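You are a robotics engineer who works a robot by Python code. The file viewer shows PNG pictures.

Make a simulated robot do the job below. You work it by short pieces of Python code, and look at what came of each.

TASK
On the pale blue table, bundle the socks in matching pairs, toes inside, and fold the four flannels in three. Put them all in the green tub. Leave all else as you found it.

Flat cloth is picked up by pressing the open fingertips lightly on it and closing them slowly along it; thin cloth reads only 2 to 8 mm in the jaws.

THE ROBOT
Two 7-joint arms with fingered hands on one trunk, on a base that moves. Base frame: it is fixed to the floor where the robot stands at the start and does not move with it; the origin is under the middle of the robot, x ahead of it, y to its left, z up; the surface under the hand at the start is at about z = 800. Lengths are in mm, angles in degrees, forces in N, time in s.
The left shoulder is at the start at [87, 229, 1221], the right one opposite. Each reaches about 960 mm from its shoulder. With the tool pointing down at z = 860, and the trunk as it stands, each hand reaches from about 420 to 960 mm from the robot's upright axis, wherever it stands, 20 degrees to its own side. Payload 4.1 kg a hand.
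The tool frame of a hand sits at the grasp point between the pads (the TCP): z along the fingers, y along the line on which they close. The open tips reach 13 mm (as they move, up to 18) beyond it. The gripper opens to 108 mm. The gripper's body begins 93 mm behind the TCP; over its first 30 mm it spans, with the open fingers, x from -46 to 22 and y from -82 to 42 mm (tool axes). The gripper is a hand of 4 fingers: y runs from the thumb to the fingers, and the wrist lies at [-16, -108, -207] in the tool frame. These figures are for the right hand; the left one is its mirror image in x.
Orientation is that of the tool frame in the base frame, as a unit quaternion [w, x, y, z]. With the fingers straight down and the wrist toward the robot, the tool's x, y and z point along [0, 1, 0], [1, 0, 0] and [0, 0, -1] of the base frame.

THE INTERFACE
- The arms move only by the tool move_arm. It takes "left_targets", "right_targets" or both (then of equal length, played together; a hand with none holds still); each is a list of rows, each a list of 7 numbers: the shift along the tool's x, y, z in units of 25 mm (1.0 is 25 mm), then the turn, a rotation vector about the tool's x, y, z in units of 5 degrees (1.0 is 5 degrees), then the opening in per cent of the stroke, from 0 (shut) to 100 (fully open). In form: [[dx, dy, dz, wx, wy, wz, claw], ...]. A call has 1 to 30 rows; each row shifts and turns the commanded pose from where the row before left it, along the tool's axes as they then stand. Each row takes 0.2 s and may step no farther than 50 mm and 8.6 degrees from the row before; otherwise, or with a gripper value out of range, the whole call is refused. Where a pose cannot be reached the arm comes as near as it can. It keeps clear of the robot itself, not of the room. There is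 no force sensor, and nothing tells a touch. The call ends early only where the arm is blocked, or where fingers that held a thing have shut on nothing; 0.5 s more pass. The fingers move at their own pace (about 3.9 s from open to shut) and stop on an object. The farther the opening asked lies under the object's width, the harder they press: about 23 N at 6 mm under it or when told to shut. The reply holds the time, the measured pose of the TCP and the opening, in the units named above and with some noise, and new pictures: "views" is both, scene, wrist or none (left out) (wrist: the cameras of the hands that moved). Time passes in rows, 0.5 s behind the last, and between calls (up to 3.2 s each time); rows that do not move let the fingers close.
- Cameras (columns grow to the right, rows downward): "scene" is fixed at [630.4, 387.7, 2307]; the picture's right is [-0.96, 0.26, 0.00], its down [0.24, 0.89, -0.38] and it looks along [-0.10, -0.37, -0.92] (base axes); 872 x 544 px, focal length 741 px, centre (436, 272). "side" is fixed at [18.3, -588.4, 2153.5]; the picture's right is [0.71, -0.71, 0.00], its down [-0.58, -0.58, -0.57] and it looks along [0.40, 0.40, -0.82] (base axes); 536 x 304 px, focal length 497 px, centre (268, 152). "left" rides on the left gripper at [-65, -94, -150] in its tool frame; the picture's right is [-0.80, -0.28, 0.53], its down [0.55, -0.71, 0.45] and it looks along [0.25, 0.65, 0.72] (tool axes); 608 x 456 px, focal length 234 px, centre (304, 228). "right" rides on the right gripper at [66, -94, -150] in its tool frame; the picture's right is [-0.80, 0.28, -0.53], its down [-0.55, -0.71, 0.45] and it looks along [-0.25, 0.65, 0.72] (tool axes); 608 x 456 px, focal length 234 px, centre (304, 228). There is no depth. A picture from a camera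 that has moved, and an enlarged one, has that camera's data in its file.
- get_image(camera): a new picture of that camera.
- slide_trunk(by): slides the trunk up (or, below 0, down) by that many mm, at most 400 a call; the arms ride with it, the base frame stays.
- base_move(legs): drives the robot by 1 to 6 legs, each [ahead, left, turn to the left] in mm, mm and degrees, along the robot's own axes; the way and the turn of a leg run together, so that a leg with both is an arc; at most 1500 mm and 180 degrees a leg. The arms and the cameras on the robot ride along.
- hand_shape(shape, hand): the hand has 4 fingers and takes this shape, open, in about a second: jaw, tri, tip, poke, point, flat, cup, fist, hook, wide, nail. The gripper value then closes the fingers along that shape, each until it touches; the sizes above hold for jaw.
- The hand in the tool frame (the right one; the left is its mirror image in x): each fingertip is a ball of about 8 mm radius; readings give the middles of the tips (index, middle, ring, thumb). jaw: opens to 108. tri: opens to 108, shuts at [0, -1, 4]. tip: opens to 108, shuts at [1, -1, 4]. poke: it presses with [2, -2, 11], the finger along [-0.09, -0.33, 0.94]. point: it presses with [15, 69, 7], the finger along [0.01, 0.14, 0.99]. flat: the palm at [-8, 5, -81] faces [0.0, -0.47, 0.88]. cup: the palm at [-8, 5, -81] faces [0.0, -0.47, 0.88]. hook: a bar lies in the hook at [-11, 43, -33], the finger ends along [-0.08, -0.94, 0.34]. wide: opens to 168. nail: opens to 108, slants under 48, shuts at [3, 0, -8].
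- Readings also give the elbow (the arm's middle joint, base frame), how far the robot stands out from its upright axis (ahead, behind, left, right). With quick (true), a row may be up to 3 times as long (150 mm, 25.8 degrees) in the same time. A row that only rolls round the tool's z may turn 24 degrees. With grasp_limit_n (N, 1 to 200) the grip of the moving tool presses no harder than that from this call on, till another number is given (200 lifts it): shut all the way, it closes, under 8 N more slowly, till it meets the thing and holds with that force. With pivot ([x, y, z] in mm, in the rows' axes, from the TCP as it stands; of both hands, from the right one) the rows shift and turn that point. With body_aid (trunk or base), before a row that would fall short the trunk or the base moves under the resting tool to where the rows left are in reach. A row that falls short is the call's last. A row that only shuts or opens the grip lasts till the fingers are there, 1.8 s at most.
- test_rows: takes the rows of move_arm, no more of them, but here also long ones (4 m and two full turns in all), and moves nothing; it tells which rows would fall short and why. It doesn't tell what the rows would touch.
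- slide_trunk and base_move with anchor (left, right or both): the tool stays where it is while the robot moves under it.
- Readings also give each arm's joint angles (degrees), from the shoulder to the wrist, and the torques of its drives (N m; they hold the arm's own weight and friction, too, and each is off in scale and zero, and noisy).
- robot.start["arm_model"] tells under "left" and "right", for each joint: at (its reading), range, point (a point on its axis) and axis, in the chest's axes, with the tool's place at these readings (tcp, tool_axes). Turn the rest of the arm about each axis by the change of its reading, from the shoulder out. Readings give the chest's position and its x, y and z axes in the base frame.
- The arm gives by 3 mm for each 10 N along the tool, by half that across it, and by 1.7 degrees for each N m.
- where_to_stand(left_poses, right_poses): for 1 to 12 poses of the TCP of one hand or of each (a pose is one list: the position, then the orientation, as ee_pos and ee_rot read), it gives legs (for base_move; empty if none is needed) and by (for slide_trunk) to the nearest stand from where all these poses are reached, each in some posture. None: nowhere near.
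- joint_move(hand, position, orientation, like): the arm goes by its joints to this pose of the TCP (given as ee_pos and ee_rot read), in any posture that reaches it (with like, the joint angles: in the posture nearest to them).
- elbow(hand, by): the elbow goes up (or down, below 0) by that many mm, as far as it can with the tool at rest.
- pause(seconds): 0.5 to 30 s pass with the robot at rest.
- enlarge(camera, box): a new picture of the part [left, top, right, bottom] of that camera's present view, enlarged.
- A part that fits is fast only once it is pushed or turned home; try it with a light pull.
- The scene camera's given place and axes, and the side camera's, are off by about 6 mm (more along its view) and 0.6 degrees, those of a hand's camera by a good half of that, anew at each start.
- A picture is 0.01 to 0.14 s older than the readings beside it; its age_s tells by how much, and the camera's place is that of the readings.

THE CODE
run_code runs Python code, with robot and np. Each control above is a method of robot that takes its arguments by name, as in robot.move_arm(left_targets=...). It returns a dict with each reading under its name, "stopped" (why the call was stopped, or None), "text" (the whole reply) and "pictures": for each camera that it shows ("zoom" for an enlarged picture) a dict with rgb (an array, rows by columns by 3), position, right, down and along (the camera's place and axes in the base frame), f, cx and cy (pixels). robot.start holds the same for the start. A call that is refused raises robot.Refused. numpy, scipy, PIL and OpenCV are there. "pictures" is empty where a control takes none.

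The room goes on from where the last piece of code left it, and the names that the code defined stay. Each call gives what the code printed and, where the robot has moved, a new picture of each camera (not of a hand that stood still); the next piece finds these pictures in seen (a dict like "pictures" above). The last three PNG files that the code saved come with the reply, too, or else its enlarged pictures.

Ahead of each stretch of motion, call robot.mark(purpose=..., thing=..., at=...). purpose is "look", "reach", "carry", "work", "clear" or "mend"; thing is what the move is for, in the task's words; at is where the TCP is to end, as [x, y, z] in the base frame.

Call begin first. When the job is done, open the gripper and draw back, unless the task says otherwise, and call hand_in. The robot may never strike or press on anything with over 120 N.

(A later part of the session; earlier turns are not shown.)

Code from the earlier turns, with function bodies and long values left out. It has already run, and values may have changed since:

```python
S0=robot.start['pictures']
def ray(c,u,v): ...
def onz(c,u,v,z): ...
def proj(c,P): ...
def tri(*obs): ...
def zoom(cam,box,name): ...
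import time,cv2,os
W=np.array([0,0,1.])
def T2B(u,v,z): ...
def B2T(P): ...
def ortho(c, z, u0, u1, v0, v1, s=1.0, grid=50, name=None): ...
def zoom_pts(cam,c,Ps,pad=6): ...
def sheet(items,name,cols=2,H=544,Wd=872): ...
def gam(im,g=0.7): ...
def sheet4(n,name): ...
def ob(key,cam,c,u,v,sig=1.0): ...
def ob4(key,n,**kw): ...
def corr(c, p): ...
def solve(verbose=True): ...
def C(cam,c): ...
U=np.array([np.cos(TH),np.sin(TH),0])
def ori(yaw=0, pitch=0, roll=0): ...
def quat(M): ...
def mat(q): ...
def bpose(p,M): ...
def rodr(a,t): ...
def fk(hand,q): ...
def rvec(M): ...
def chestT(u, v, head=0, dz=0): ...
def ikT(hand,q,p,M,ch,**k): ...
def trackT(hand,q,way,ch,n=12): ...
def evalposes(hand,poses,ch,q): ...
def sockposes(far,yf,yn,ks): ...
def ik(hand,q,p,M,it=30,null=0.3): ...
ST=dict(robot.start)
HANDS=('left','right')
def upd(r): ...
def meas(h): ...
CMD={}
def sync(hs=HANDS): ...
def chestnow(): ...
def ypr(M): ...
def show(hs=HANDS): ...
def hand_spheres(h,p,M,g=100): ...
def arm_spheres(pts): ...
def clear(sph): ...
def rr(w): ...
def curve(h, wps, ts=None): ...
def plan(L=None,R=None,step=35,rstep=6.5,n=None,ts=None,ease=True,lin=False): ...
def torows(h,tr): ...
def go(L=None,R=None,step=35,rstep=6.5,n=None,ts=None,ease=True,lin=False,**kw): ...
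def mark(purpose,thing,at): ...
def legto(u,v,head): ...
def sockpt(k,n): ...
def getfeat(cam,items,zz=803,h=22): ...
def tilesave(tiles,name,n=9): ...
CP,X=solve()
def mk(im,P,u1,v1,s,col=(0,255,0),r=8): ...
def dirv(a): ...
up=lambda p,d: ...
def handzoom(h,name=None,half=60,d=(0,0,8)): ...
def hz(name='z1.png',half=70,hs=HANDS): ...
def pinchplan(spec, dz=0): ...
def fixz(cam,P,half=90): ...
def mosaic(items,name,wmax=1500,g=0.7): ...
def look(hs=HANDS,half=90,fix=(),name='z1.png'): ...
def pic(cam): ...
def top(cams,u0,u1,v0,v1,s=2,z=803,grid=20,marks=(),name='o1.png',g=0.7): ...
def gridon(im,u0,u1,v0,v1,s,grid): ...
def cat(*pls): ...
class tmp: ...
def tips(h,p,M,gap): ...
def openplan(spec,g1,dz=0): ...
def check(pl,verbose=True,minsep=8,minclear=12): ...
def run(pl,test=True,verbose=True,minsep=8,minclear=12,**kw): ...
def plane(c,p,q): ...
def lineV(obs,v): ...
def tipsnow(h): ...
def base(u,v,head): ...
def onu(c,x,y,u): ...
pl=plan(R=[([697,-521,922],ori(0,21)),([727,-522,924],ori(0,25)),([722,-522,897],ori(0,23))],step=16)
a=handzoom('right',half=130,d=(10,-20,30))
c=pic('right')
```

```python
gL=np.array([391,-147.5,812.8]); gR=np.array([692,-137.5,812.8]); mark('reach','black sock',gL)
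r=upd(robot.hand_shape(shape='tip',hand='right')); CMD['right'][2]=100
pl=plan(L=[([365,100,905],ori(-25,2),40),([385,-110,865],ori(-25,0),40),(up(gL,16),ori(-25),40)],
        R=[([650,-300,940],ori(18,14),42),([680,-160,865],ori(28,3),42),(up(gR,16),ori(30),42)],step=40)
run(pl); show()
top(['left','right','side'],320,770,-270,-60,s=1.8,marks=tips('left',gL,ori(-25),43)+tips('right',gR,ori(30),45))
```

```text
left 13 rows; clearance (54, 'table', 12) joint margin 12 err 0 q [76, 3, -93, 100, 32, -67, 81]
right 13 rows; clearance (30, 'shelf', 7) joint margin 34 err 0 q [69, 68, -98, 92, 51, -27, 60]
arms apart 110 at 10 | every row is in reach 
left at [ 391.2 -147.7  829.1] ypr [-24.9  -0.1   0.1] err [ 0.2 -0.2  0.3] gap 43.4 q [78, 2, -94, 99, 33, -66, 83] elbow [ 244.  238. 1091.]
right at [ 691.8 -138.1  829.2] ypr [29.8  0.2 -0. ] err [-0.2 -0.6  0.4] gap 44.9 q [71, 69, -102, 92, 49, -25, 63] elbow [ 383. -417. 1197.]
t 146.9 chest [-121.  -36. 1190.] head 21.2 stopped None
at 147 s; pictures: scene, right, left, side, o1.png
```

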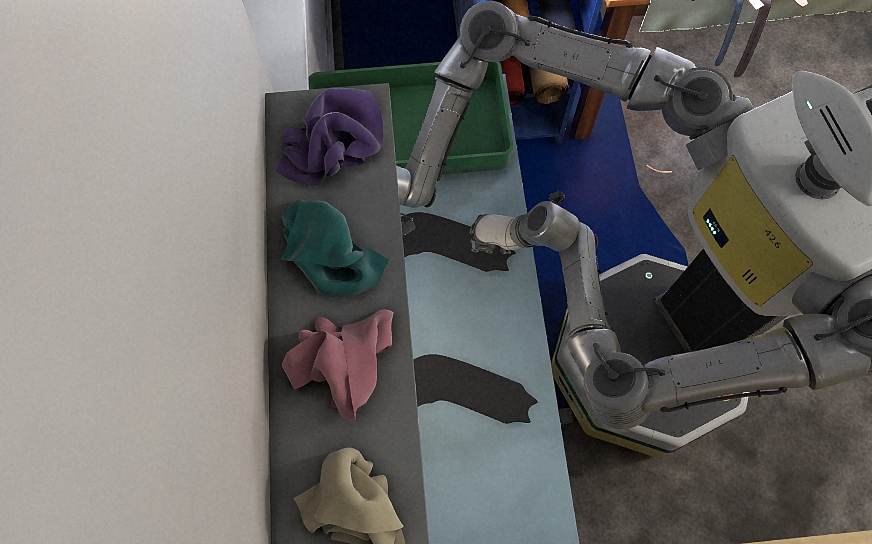

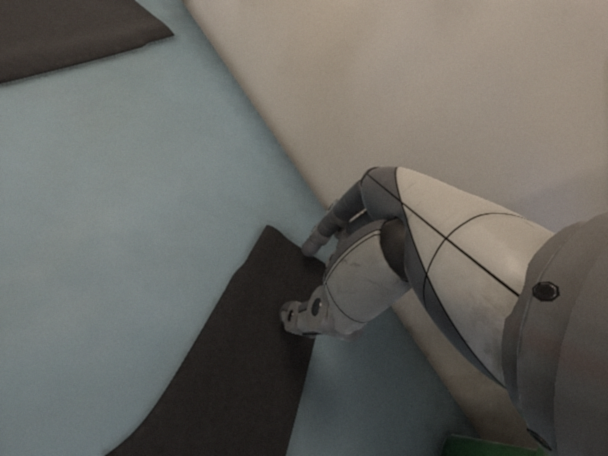

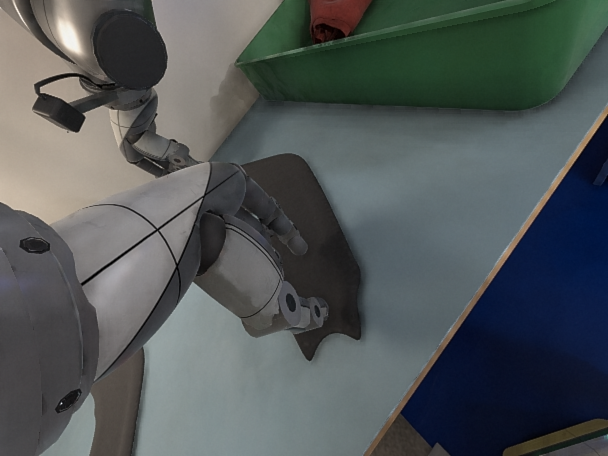

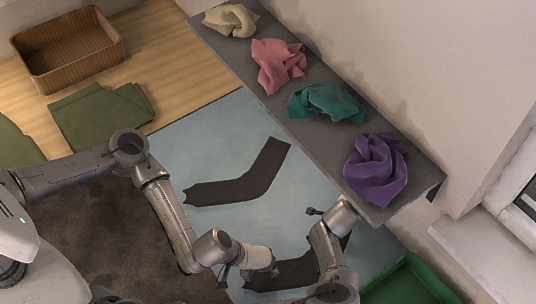

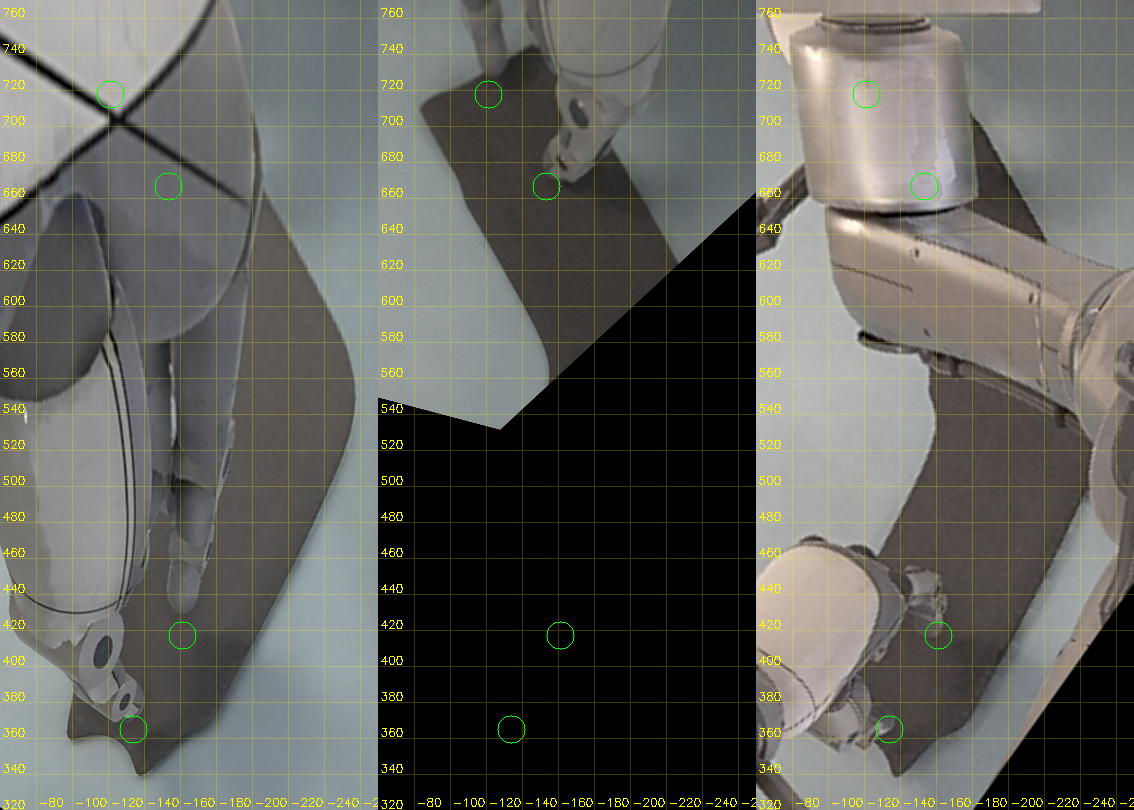

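```python
ODO=[np.eye(3),T2B(1,-5,0)]   # told = R @ true + t (base frame)
def C(cam,c):
    d=corr(c,CP[cam])
    if cam in('scene','side'):
        d['position']=ODO[0]@d['position']+ODO[1]
        for k in('right','down','along'): d[k]=ODO[0]@d[k]
    return d
def basemarks(guess):
    out=[];tl=[]
    for k,(x,y) in enumerate(guess):
        z=robot.enlarge(camera='scene',box=[int(x-72),int(y-45),int(x-72)+145,int(y-45)+90])['pictures']['zoom']; im=z['rgb'].astype(float)
        gx,gy=proj(z,onz(S0['scene'],x,y,250)); yy,xx=np.mgrid[:im.shape[0],:im.shape[1]]; near=np.hypot(xx-gx,yy-gy)<70
        m=((im[...,0]>1.7*im[...,1])&(im[...,0]>90) if k==0 else (im[...,1]>150)&(im[...,1]>im[...,0]+25))&near
        if m.sum()<30: out.append(None); continue
        cs=cv2.convexHull(np.stack([xx[m],yy[m]],1).astype(np.int32)); mo=cv2.moments(cs); cx,cy=mo['m10']/mo['m00']+.5,mo['m01']/mo['m00']+.5
        out.append(onz(corr(z,CP['scene']),cx,cy,265 if k==0 else 250)); t=z['rgb'][max(0,int(cy)-70):int(cy)+70,max(0,int(cx)-70):int(cx)+70]; tl.append(t)
    return out,tl
def robotpose():
    x,y,a=ST['robot x, y, heading']; A=np.array(ST['chest axes']); a=np.arctan2(A[0,1],A[0,0]); return rodr(W,a),np.array([x,y,0])
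bm,tl=basemarks([(724,392),(649,275)]); Rr,tr_=robotpose()
BM=[Rr.T@(ODO[0]@p+ODO[1]-tr_) for p in bm]; print(np.round(BM,1))
def odo():
    Rr,tr_=robotpose(); told=[Rr@b+tr_ for b in BM]; bm,_=basemarks([proj(C('scene',S0['scene']),p) for p in told])
    if any(b is None for b in bm): print('odo: mark hidden',bm); 
    ok=[i for i in(0,1) if bm[i] is not None]
    if len(ok)==2:
        a=np.arctan2(*(told[1]-told[0])[1::-1])-np.arctan2(*(bm[1]-bm[0])[1::-1]); ODO[0]=rodr(W,a); print('mark spacing',np.linalg.norm(bm[1]-bm[0]).round(1),np.linalg.norm(told[1]-told[0]).round(1))
    if ok: ODO[1]=np.mean([told[i]-ODO[0]@bm[i] for i in ok],0)*[1,1,0]
    print('told minus true at (550,0):',B2T(ODO[0]@T2B(550,0,0)+ODO[1]-T2B(550,0,0)).round(1),'turn',np.degrees(np.arctan2(ODO[0][1,0],ODO[0][0,0])).round(2))
odo()
gL=np.array([392,-150,812.8]); gR=np.array([693,-142,812.8])
with tmp() as t:
    t.add(plan(L=[(up(gL,6),),(gL,)],R=[(up(gR,6),),(gR,)],n=4)); t.add(pinchplan({'left':1,'right':-1}))
run(t.pl,grasp_limit_n=10); show(); print(CMD['left'][0],CMD['right'][0]); mosaic([handzoom(h,half=70) for h in HANDS],'z1.png',g=.5)
```

```text
[[ -75.9  194.4  265. ]
 [ -84.5 -208.1  250. ]]
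mark spacing 402.6 402.8
told minus true at (550,0): [ 1.  -4.7  0. ] turn 0.03
left 14 rows; clearance (38, 'table', 13) joint margin 23 err 0 q [75, 0, -93, 94, 32, -64, 79]
right 14 rows; clearance (38, 'table', 13) joint margin 46 err 0 q [63, 70, -92, 94, 46, -29, 60]
arms apart 82 at 12 | every row is in reach 
left at [ 409.1 -158.5  813. ] ypr [-24.9  -0.1   0.1] err [-0.5 -0.3  0.2] gap 10.4 q [77, -1, -95, 93, 33, -63, 80] elbow [ 242.  222. 1081.]
right at [ 675.3 -153.2  814.1] ypr [29.8  0.2 -0. ] err [ 0.1 -0.9  1.3] gap 8.7 q [68, 71, -101, 94, 43, -24, 67] elbow [ 374. -432. 1190.]
t 150.2 chest [-122.  -36. 1189.] head 21.2 stopped None
[ 409.61862338 -158.21569901  812.8       ] [ 675.22915871 -152.26        812.8       ]
at 150 s; pictures: scene, right, left, side, z1.png
```

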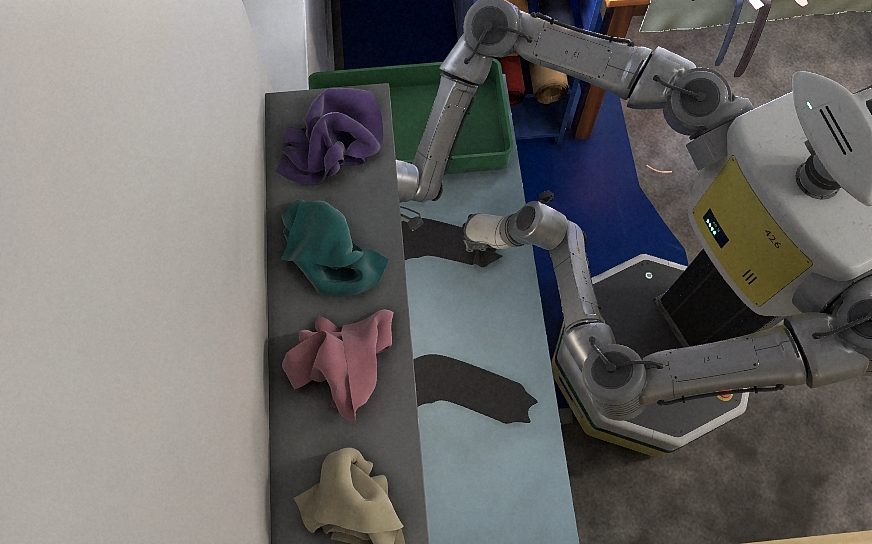

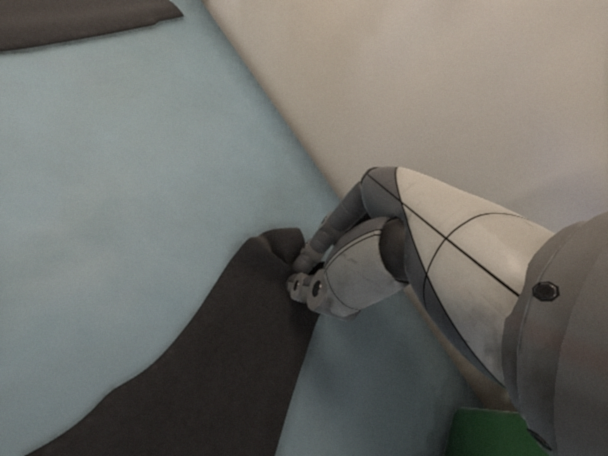

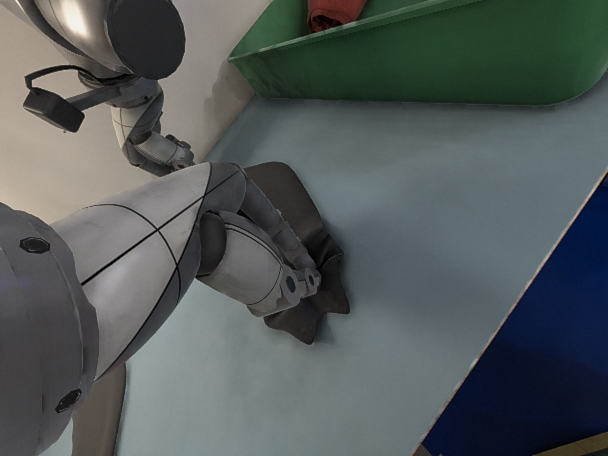

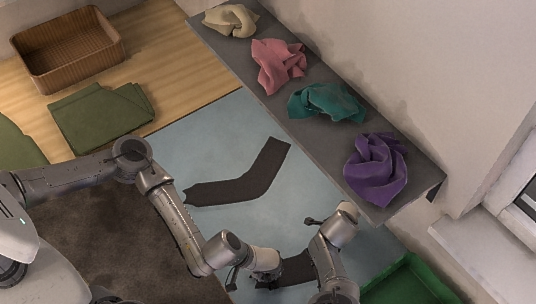

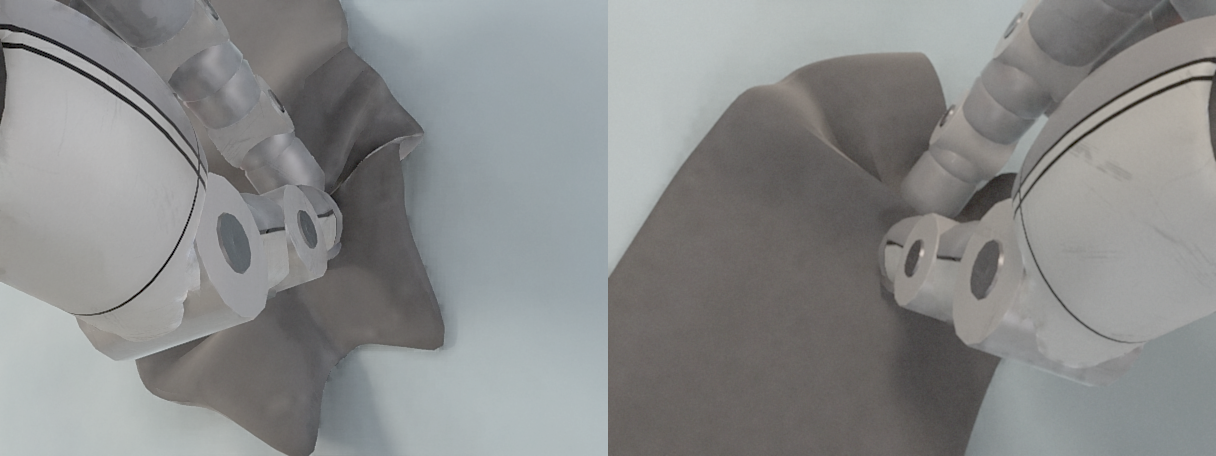

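```python
def sep(h):
    t=np.array(ST[h+'_fingertips']); return round(float(np.linalg.norm(t[0]-t[3])),1)
print([sep(h) for h in HANDS],ST['left_fingertips'],ST['right_fingertips'])
mark('carry','black sock',[410,170,818])
go(L=[([409,-160,840],)],R=[([675,-153,840],ori(30,4))],n=5); show(); print([sep(h) for h in HANDS]); mosaic([handzoom(h,half=90) for h in HANDS],'z1.png',g=.5)
```

```text
[11.4, 16.5] [[-2.3, 5.0, 1.9], [9.0, -2.1, -64.9], [27.7, -3.8, -71.1], [-2.5, -6.4, 1.4]] [[2.0, 7.2, 3.1], [-8.5, -2.1, -62.9], [-26.4, -4.2, -70.9], [0.7, -9.2, 1.9]]
left 5 rows; clearance (41, 'table', 0) joint margin 23 err 0 q [78, 1, -92, 96, 35, -65, 79]
right 5 rows; clearance (41, 'table', 0) joint margin 46 err 0 q [65, 73, -95, 98, 38, -27, 68]
arms apart 72 at 4 | every row is in reach 
STOPPED stopped in row 5 (left hand): the held thing left the tool; the commanded pose is now the measured one
Traceback (most recent call last):
  File "code67", line 6, in <module>
    go(L=[([409,-160,840],)],R=[([675,-153,840],ori(30,4))],n=5); show(); print([sep(h) for h in HANDS]); mosaic([handzoom(h,half=90) for h in HANDS],'z1.png',g=.5)
    ~~^^^^^^^^^^^^^^^^^^^^^^^^^^^^^^^^^^^^^^^^^^^^^^^^^^^^^^^^^^
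  File "code17", line 103, in go
    def go(L=None,R=None,step=35,rstep=6.5,n=None,ts=None,ease=True,lin=False,**kw): return run(plan(L,R,step,rstep,n,ts,ease,lin),**kw)
                                                                                            ~~~^^^^^^^^^^^^^^^^^^^^^^^^^^^^^^^^^^^^^^^^^
  File "code52", line 27, in run
    if r['stopped']: print('STOPPED',r['text'].split('\n')[-1]); sync(); raise RuntimeError(r['stopped'])
                                                                         ^^^^^^^^^^^^^^^^^^^^^^^^^^^^^^^^
RuntimeError: stopped in row 5 (left hand): the held thing left the tool; the commanded pose is now the measured one
at 152 s; pictures: scene, right, left, side
```

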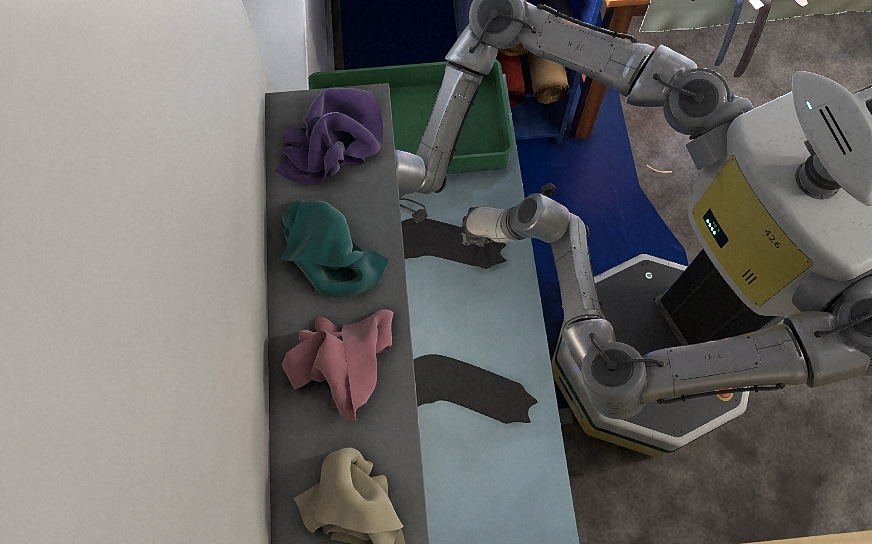

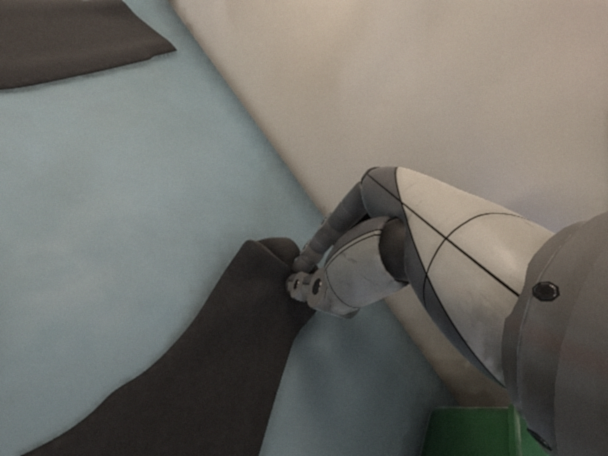

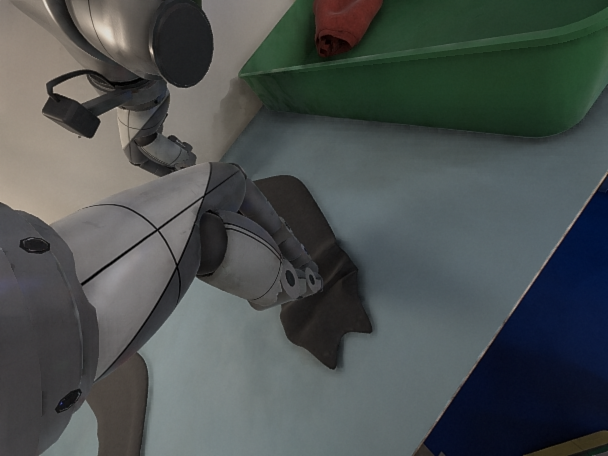

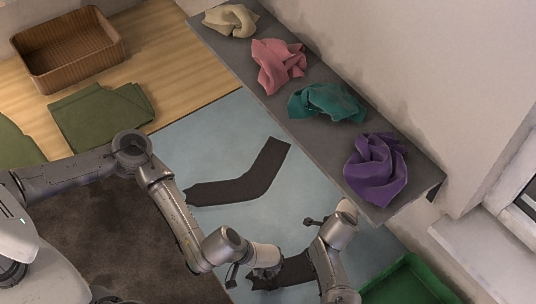

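```python
print([sep(h) for h in HANDS]); a=[handzoom(h,half=90) for h in HANDS]
CMD['left'][1]=ori(-25); 
mosaic(a+[fixz('side',[400,-150,810],90)],'z1.png',g=.5,wmax=1800); top(['left','side'],320,500,-240,-70,s=2.5,g=.5)
```

```text
[12.6, 16.3]
at 152 s; pictures: z1.png, o1.png
```

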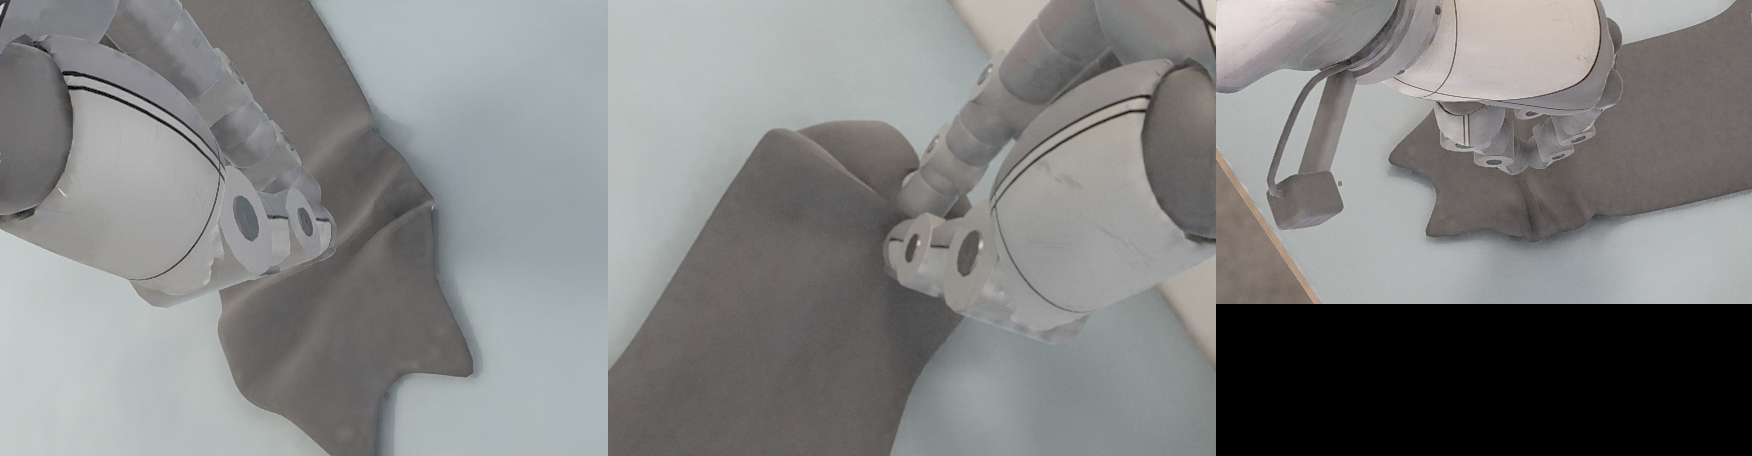

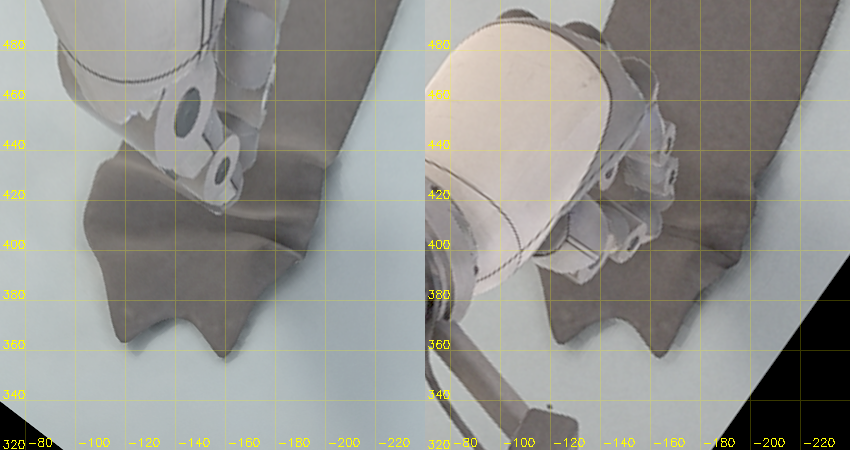

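```python
gL=np.array([408,-155,812.8]); mark('mend','black sock toe',gL)
with tmp() as t:
    t.add(plan(L=[([408,-156,836],ori(-22),46),(up(gL,10),ori(-22),46),(gL,)],ts=[5,3,2],n=10)); t.add(pinchplan({'left':1}))
run(t.pl); show(['left']); print([sep(h) for h in HANDS],CMD['left'][0]); mosaic([handzoom('left',half=80),fixz('side',[410,-150,810],90)],'z1.png',g=.5)
```

```text
left 21 rows; clearance (38, 'table', 20) joint margin 21 err 0 q [75, -2, -92, 89, 33, -64, 79]
arms apart 62 at 19 | every row is in reach 
left at [ 428.8 -163.5  813.2] ypr [-21.6  -0.1  -0.1] err [-0.3 -0.   0.4] gap 10.5 q [79, -3, -96, 88, 35, -62, 83] elbow [ 246.  207. 1093.]
t 157.1 chest [-121.  -36. 1189.] head 21.2 stopped None
[17.0, 16.3] [ 429.02852982 -163.49607754  812.8       ]
at 157 s; pictures: scene, left, side, z1.png
```

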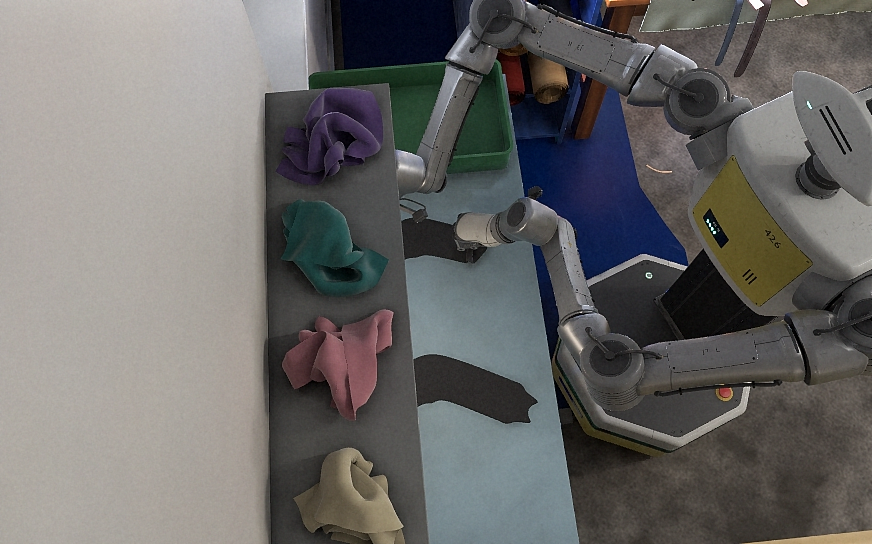

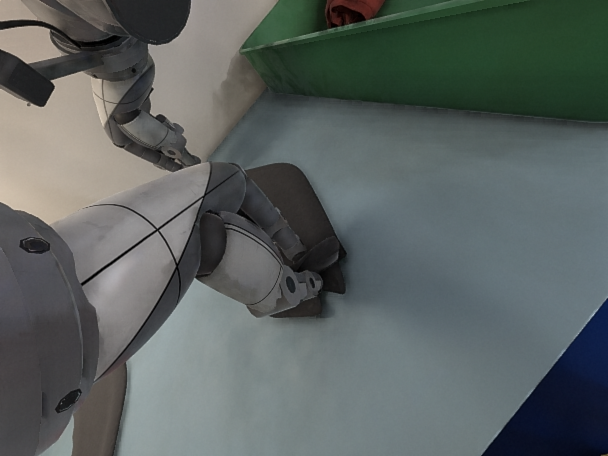

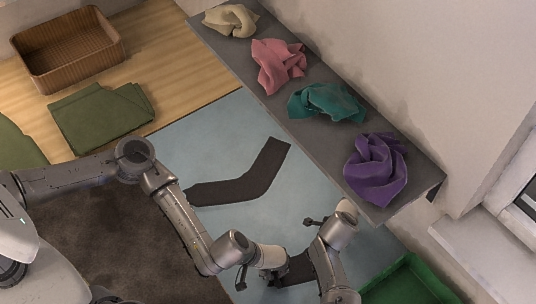

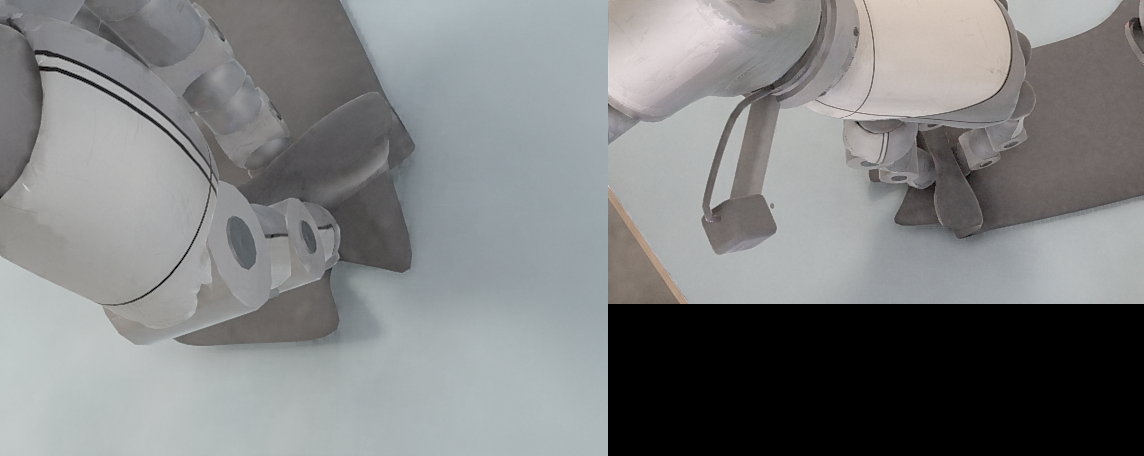

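```python
mark('carry','black sock',[429,165,822])
pl=plan(L=[([429,-160,870],ori(-24)),([428,-90,925],ori(-25)),([428,50,920],),([429,85,890],),([429,135,860],),([429,164,828],ori(-22))],
        R=[([674,-150,872],ori(30,7)),([673,-80,925],ori(33,14)),([673,60,920],ori(33,13)),([674,95,890],ori(32,8)),([675,146,860],ori(30,3)),([675,175,828],ori(30,0))],step=27)
run(pl); show(); print([sep(h) for h in HANDS]); top(['scene','side','left','right'],320,760,50,280,s=1.8,g=.5)
```

```text
left 18 rows; clearance (50, 'table', 0) joint margin 22 err 0 q [68, 42, -90, 113, 35, -49, 62]
right 18 rows; clearance (26, 'shelf', 5) joint margin 39 err 0 q [74, 31, -89, 68, 51, -46, 65]
arms apart 31 at 6 | every row is in reach 
left at [427.8 164.4 828.1] ypr [-22.   -0.1  -0.2] err [-1.2  0.4  0.1] gap 8.5 q [71, 41, -93, 113, 34, -49, 65] elbow [ 139.  478. 1125.]
right at [675.2 175.3 828.4] ypr [30.1  0.1 -0.2] err [0.2 0.3 0.4] gap 2.4 q [77, 32, -95, 70, 52, -42, 69] elbow [ 424. -184. 1142.]
t 161.2 chest [-121.  -33. 1190.] head 21.2 stopped None
[16.4, 15.1]
at 161 s; pictures: scene, right, left, side, o1.png
```

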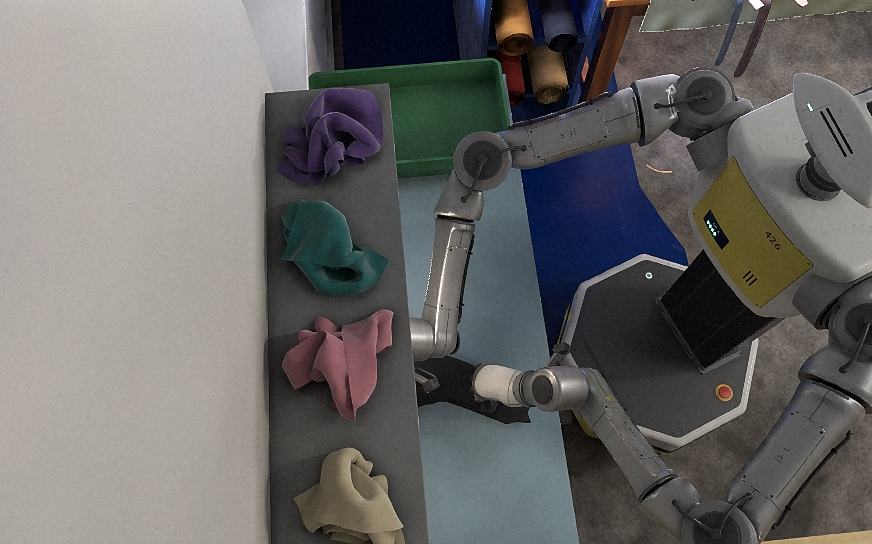

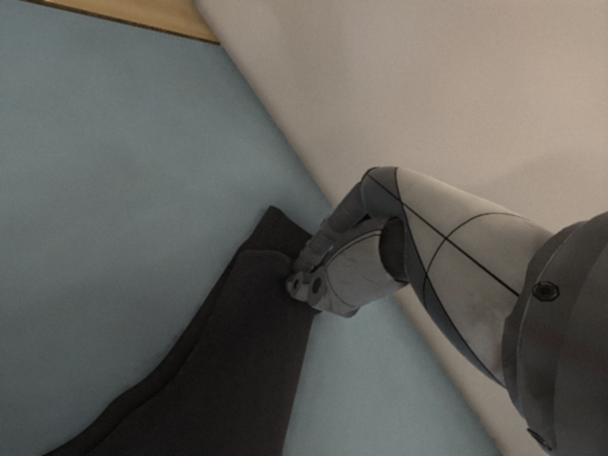

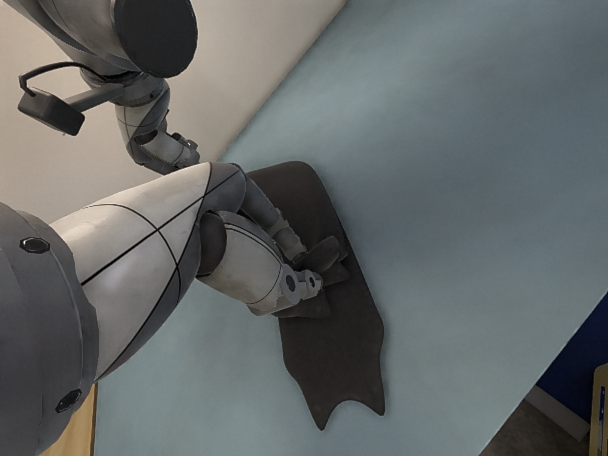

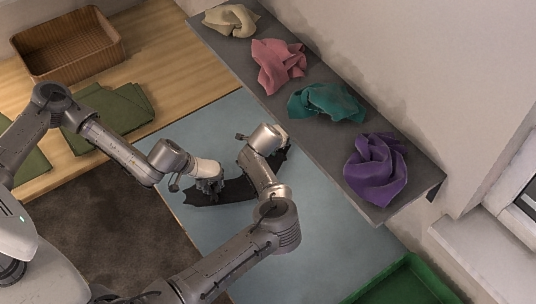

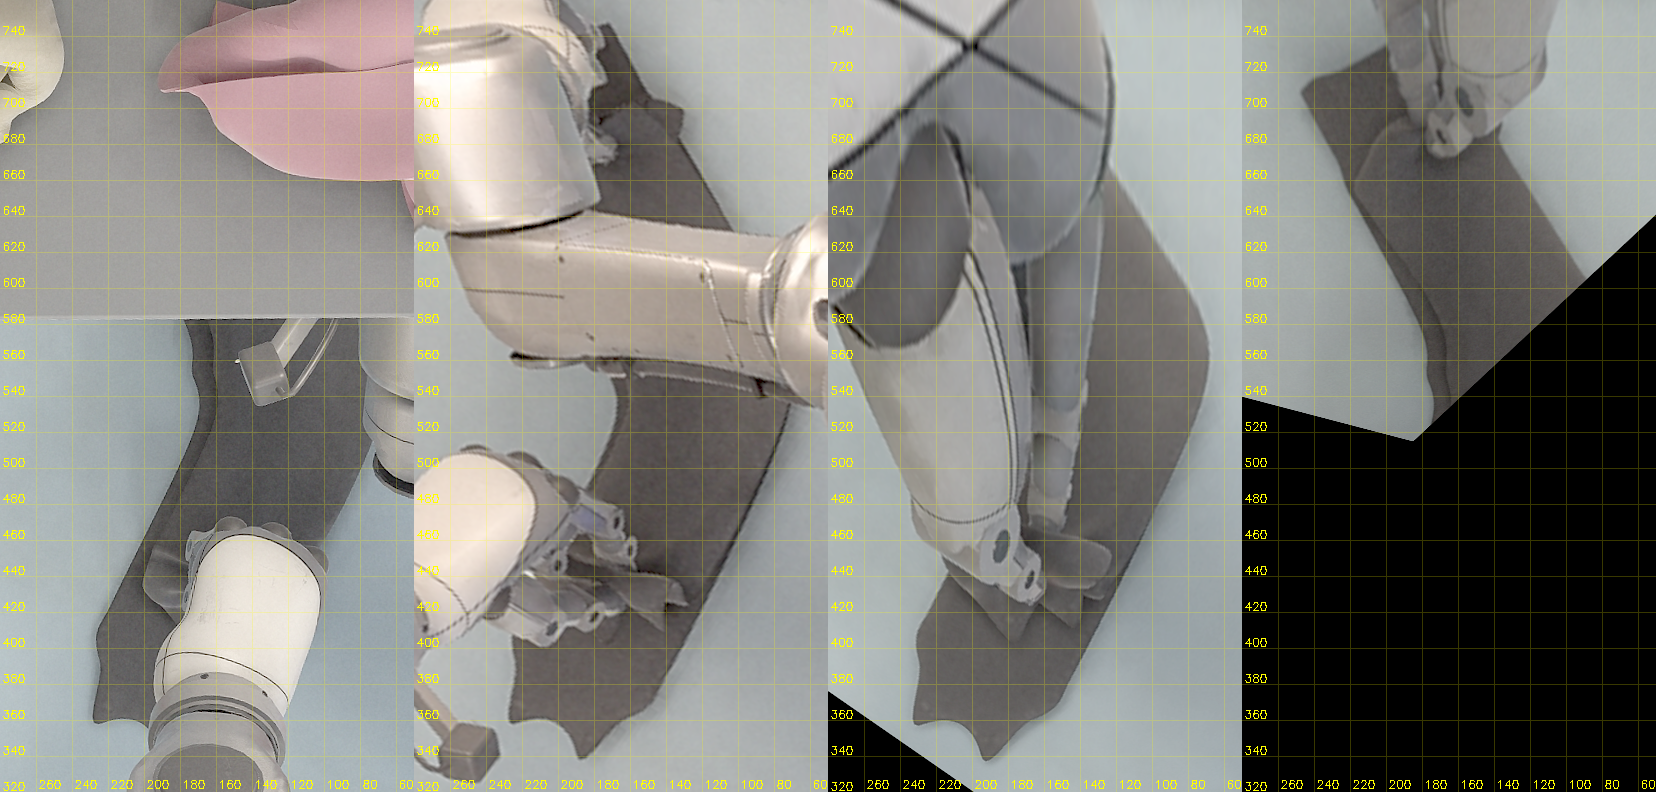

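```python
mark('clear','black sock cuff',[630,-75,905])
with tmp() as t:
    t.add(plan(R=[([675,180,815.5],)],n=3)); t.add(openplan({'right':-1},44))
    pR=CMD['right'][0].copy(); t.add(plan(R=[(pR+[0,-3,35],ori(30,3)),([660,65,900],ori(30,12)),([630,-75,905],ori(30,15))],step=35))
run(t.pl)
d=dirv(-21); p0=np.array([429,169,814.]); pe=np.array([524,129,829.]); mark('work','black socks, first fold',pe)
with tmp() as t:
    t.add(plan(L=[(p0+d*8+W*30,ori(-22,1)),(p0+d*28+W*47,ori(-22,-3)),(p0+d*52+W*52,ori(-22,-10)),(p0+d*82+W*42,ori(-22,-17)),(pe,ori(-22,-22))],step=18))
    t.add(plan(L=[(pe+d*5+W*3,None,25)],n=5,ease=False))
run(t.pl)
mark('reach','lower black toe',[395,178,813])
go(L=[(pe+W*45,ori(-22,-15),30),([440,165,880],ori(-25,-3),48),([396,178,845],ori(-25,0),48)],step=30); show()
top(['left','side','scene','right'],320,770,50,280,s=1.8,g=.5)
```

```text
right 23 rows; clearance (40, 'table', 2) joint margin 32 err 0 q [56, 73, -79, 112, 18, -41, 82]
arms apart 62 at 2 | every row is in reach 
left 14 rows; clearance (39, 'table', 9) joint margin 31 err 0 q [84, 18, -91, 74, 81, -58, 33]
arms apart 98 at 13 | every row is in reach 
left 8 rows; clearance (58, 'table', 0) joint margin 24 err 0 q [70, 48, -92, 120, 34, -48, 62]
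arms apart 100 at 0 | every row is in reach 
left at [394.6 178.3 845.1] ypr [-24.8  -0.2   0.4] err [-1.4  0.3  0.1] gap 49.6 q [72, 47, -94, 120, 34, -48, 65] elbow [ 119.  501. 1145.]
right at [629.7 -75.5 905. ] ypr [30.  15.   0.2] err [-0.3 -0.5  0. ] gap 48.5 q [61, 75, -87, 111, 14, -37, 89] elbow [ 353. -462. 1186.]
t 172.4 chest [-122.  -34. 1189.] head 21.2 stopped None
at 172 s; pictures: scene, right, left, side, o1.png
```

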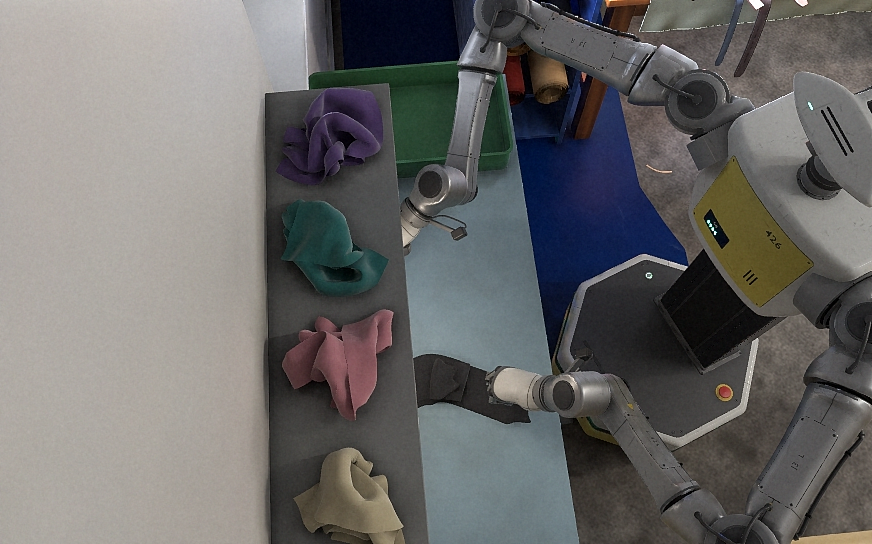

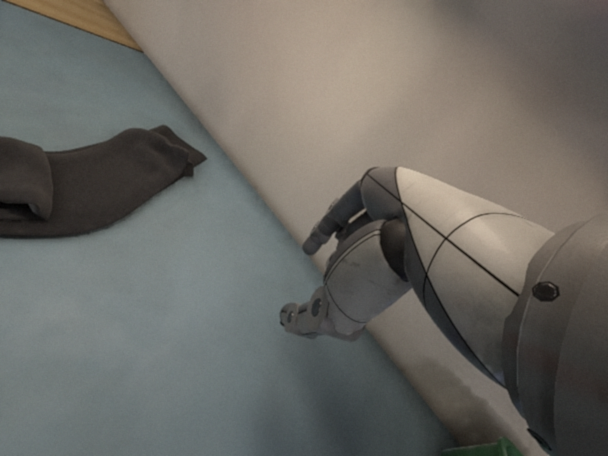

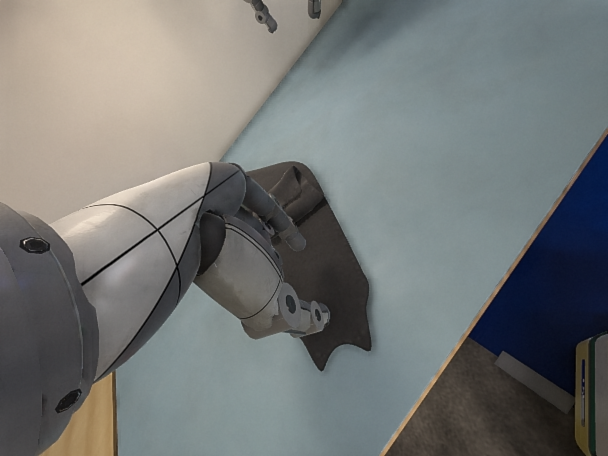

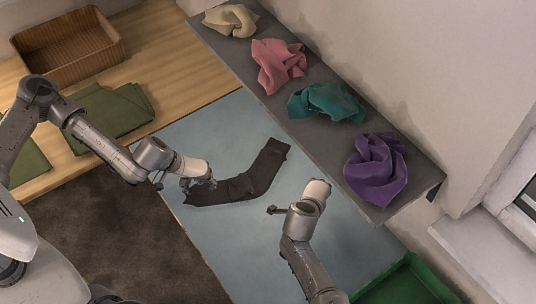

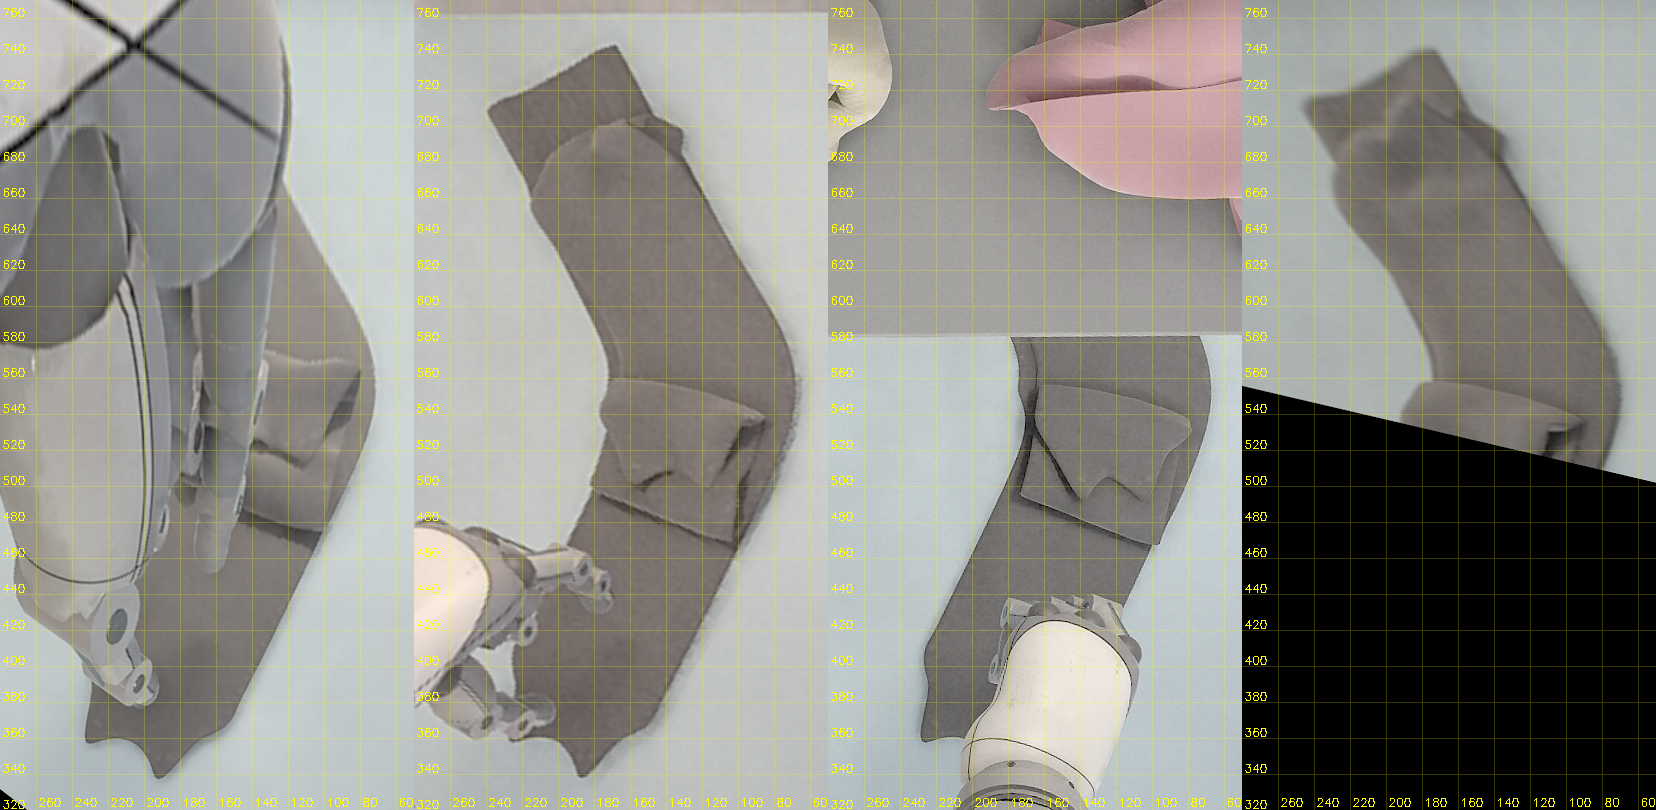

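```python
g=np.array([399,177,812.8])
with tmp() as t:
    t.add(plan(L=[(up(g,10),ori(-24),53),(g,)],ts=[2.5,2],n=5)); t.add(pinchplan({'left':1}))
run(t.pl); show(['left']); print(sep('left'))
if sep('left')>15.5:
    p0=CMD['left'][0].copy(); d=dirv(-22); pe=np.array([522,127,838.]); mark('work','black socks, first fold',pe)
    go(L=[(p0+d*6+W*28,ori(-23,2)),(p0+d*26+W*50,ori(-22,-3)),(p0+d*51+W*57,ori(-21,-10)),(p0+d*82+W*50,ori(-20,-17)),(pe,ori(-20,-22))],step=18); show(['left']); print(sep('left'))
mosaic([handzoom('left',half=90),fixz('side',[480,140,820],110)],'z1.png',g=.5)
```

```text
left 17 rows; clearance (38, 'table', 16) joint margin 25 err 0 q [66, 42, -89, 112, 34, -48, 59]
arms apart 212 at 15 | every row is in reach 
left at [421.3 166.5 813.5] ypr [-23.8  -0.1   0.1] err [-1.9  0.3  0.7] gap 9.2 q [69, 42, -94, 112, 33, -47, 64] elbow [ 135.  481. 1117.]
t 176.2 chest [-122.  -35. 1189.] head 21.2 stopped None
17.6
left 10 rows; clearance (46, 'table', 0) joint margin 30 err 0 q [85, 20, -92, 77, 81, -58, 37]
arms apart 95 at 9 | every row is in reach 
left at [521.1 126.9 837.7] ypr [-19.9 -22.1  -0.1] err [-0.9 -0.1 -0.3] gap 8.8 q [87, 19, -94, 77, 83, -56, 38] elbow [ 241.  334. 1181.]
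t 178.7 chest [-121.  -35. 1190.] head 21.2 stopped None
17.6
at 179 s; pictures: scene, left, side, z1.png
```

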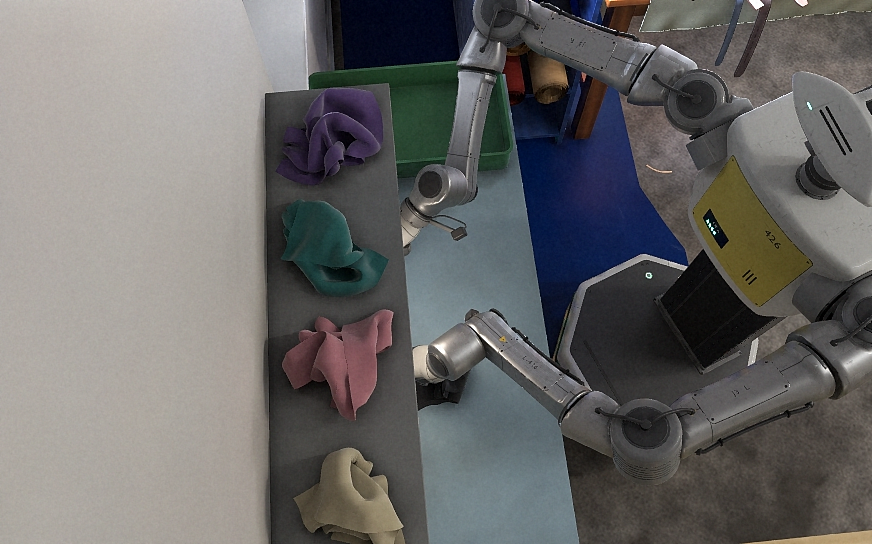

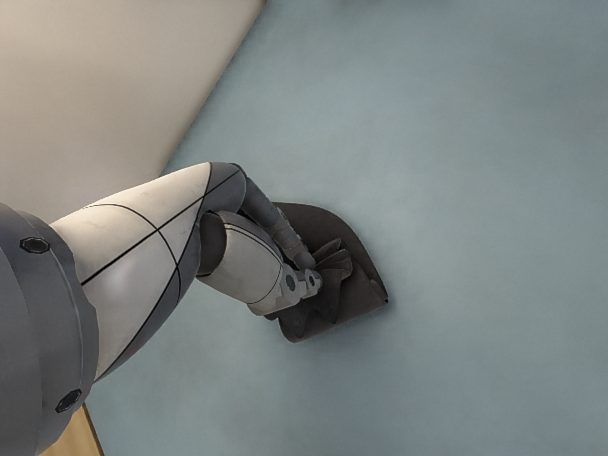

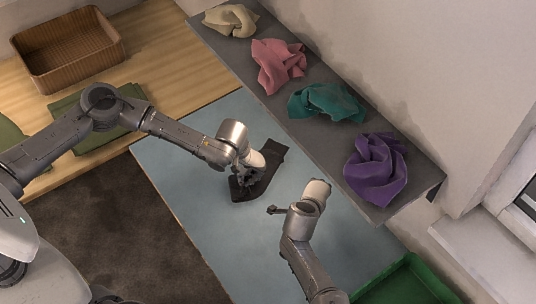

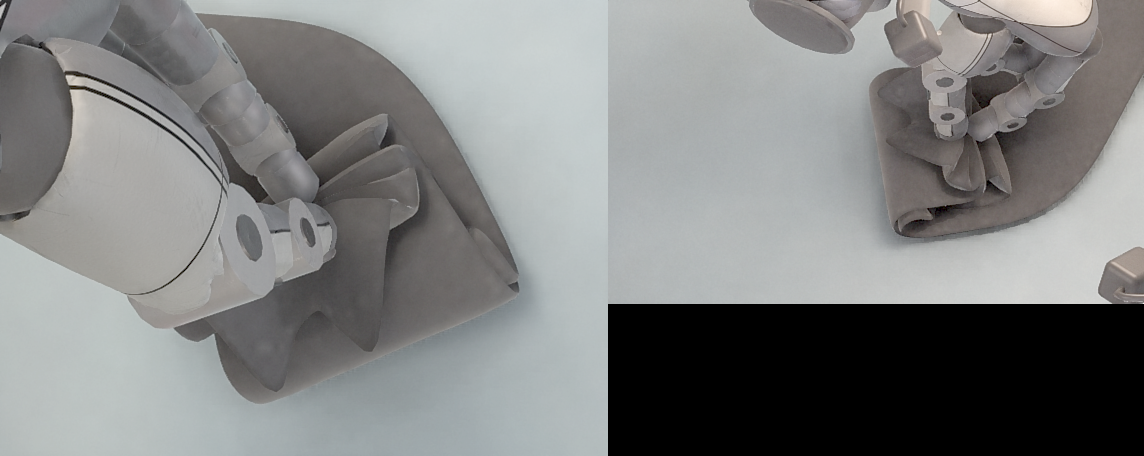

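```python
mark('reach','black socks, folded end',[485,138,820])
with tmp() as t:
    t.add(plan(L=[(pe+d*9+W*3,None,25)],n=5,ease=False))
    t.add(plan(L=[(pe+d*5+W*38,ori(-20,-12),32),([495,136,880],ori(-20,2),38),([478,141,858],ori(-20,12),38)],step=30))
run(t.pl); show(['left'])
top(['left','side','scene'],400,620,40,220,s=2.4,z=810,g=.5); mosaic([handzoom('left',half=90),fixz('side',[510,140,820],80)],'z1.png',g=.5)
```

```text
left 12 rows; clearance (48, 'table', 0) joint margin 35 err 0 q [66, 39, -88, 109, 20, -46, 71]
arms apart 91 at 4 | every row is in reach 
left at [476.6 141.  858. ] ypr [-19.8  11.8  -0. ] err [-1.4 -0.   0. ] gap 39.6 q [68, 38, -90, 108, 20, -46, 74] elbow [ 144.  467. 1106.]
t 181.6 chest [-121.  -35. 1190.] head 21.2 stopped None
at 182 s; pictures: scene, left, side, o1.png, z1.png
```

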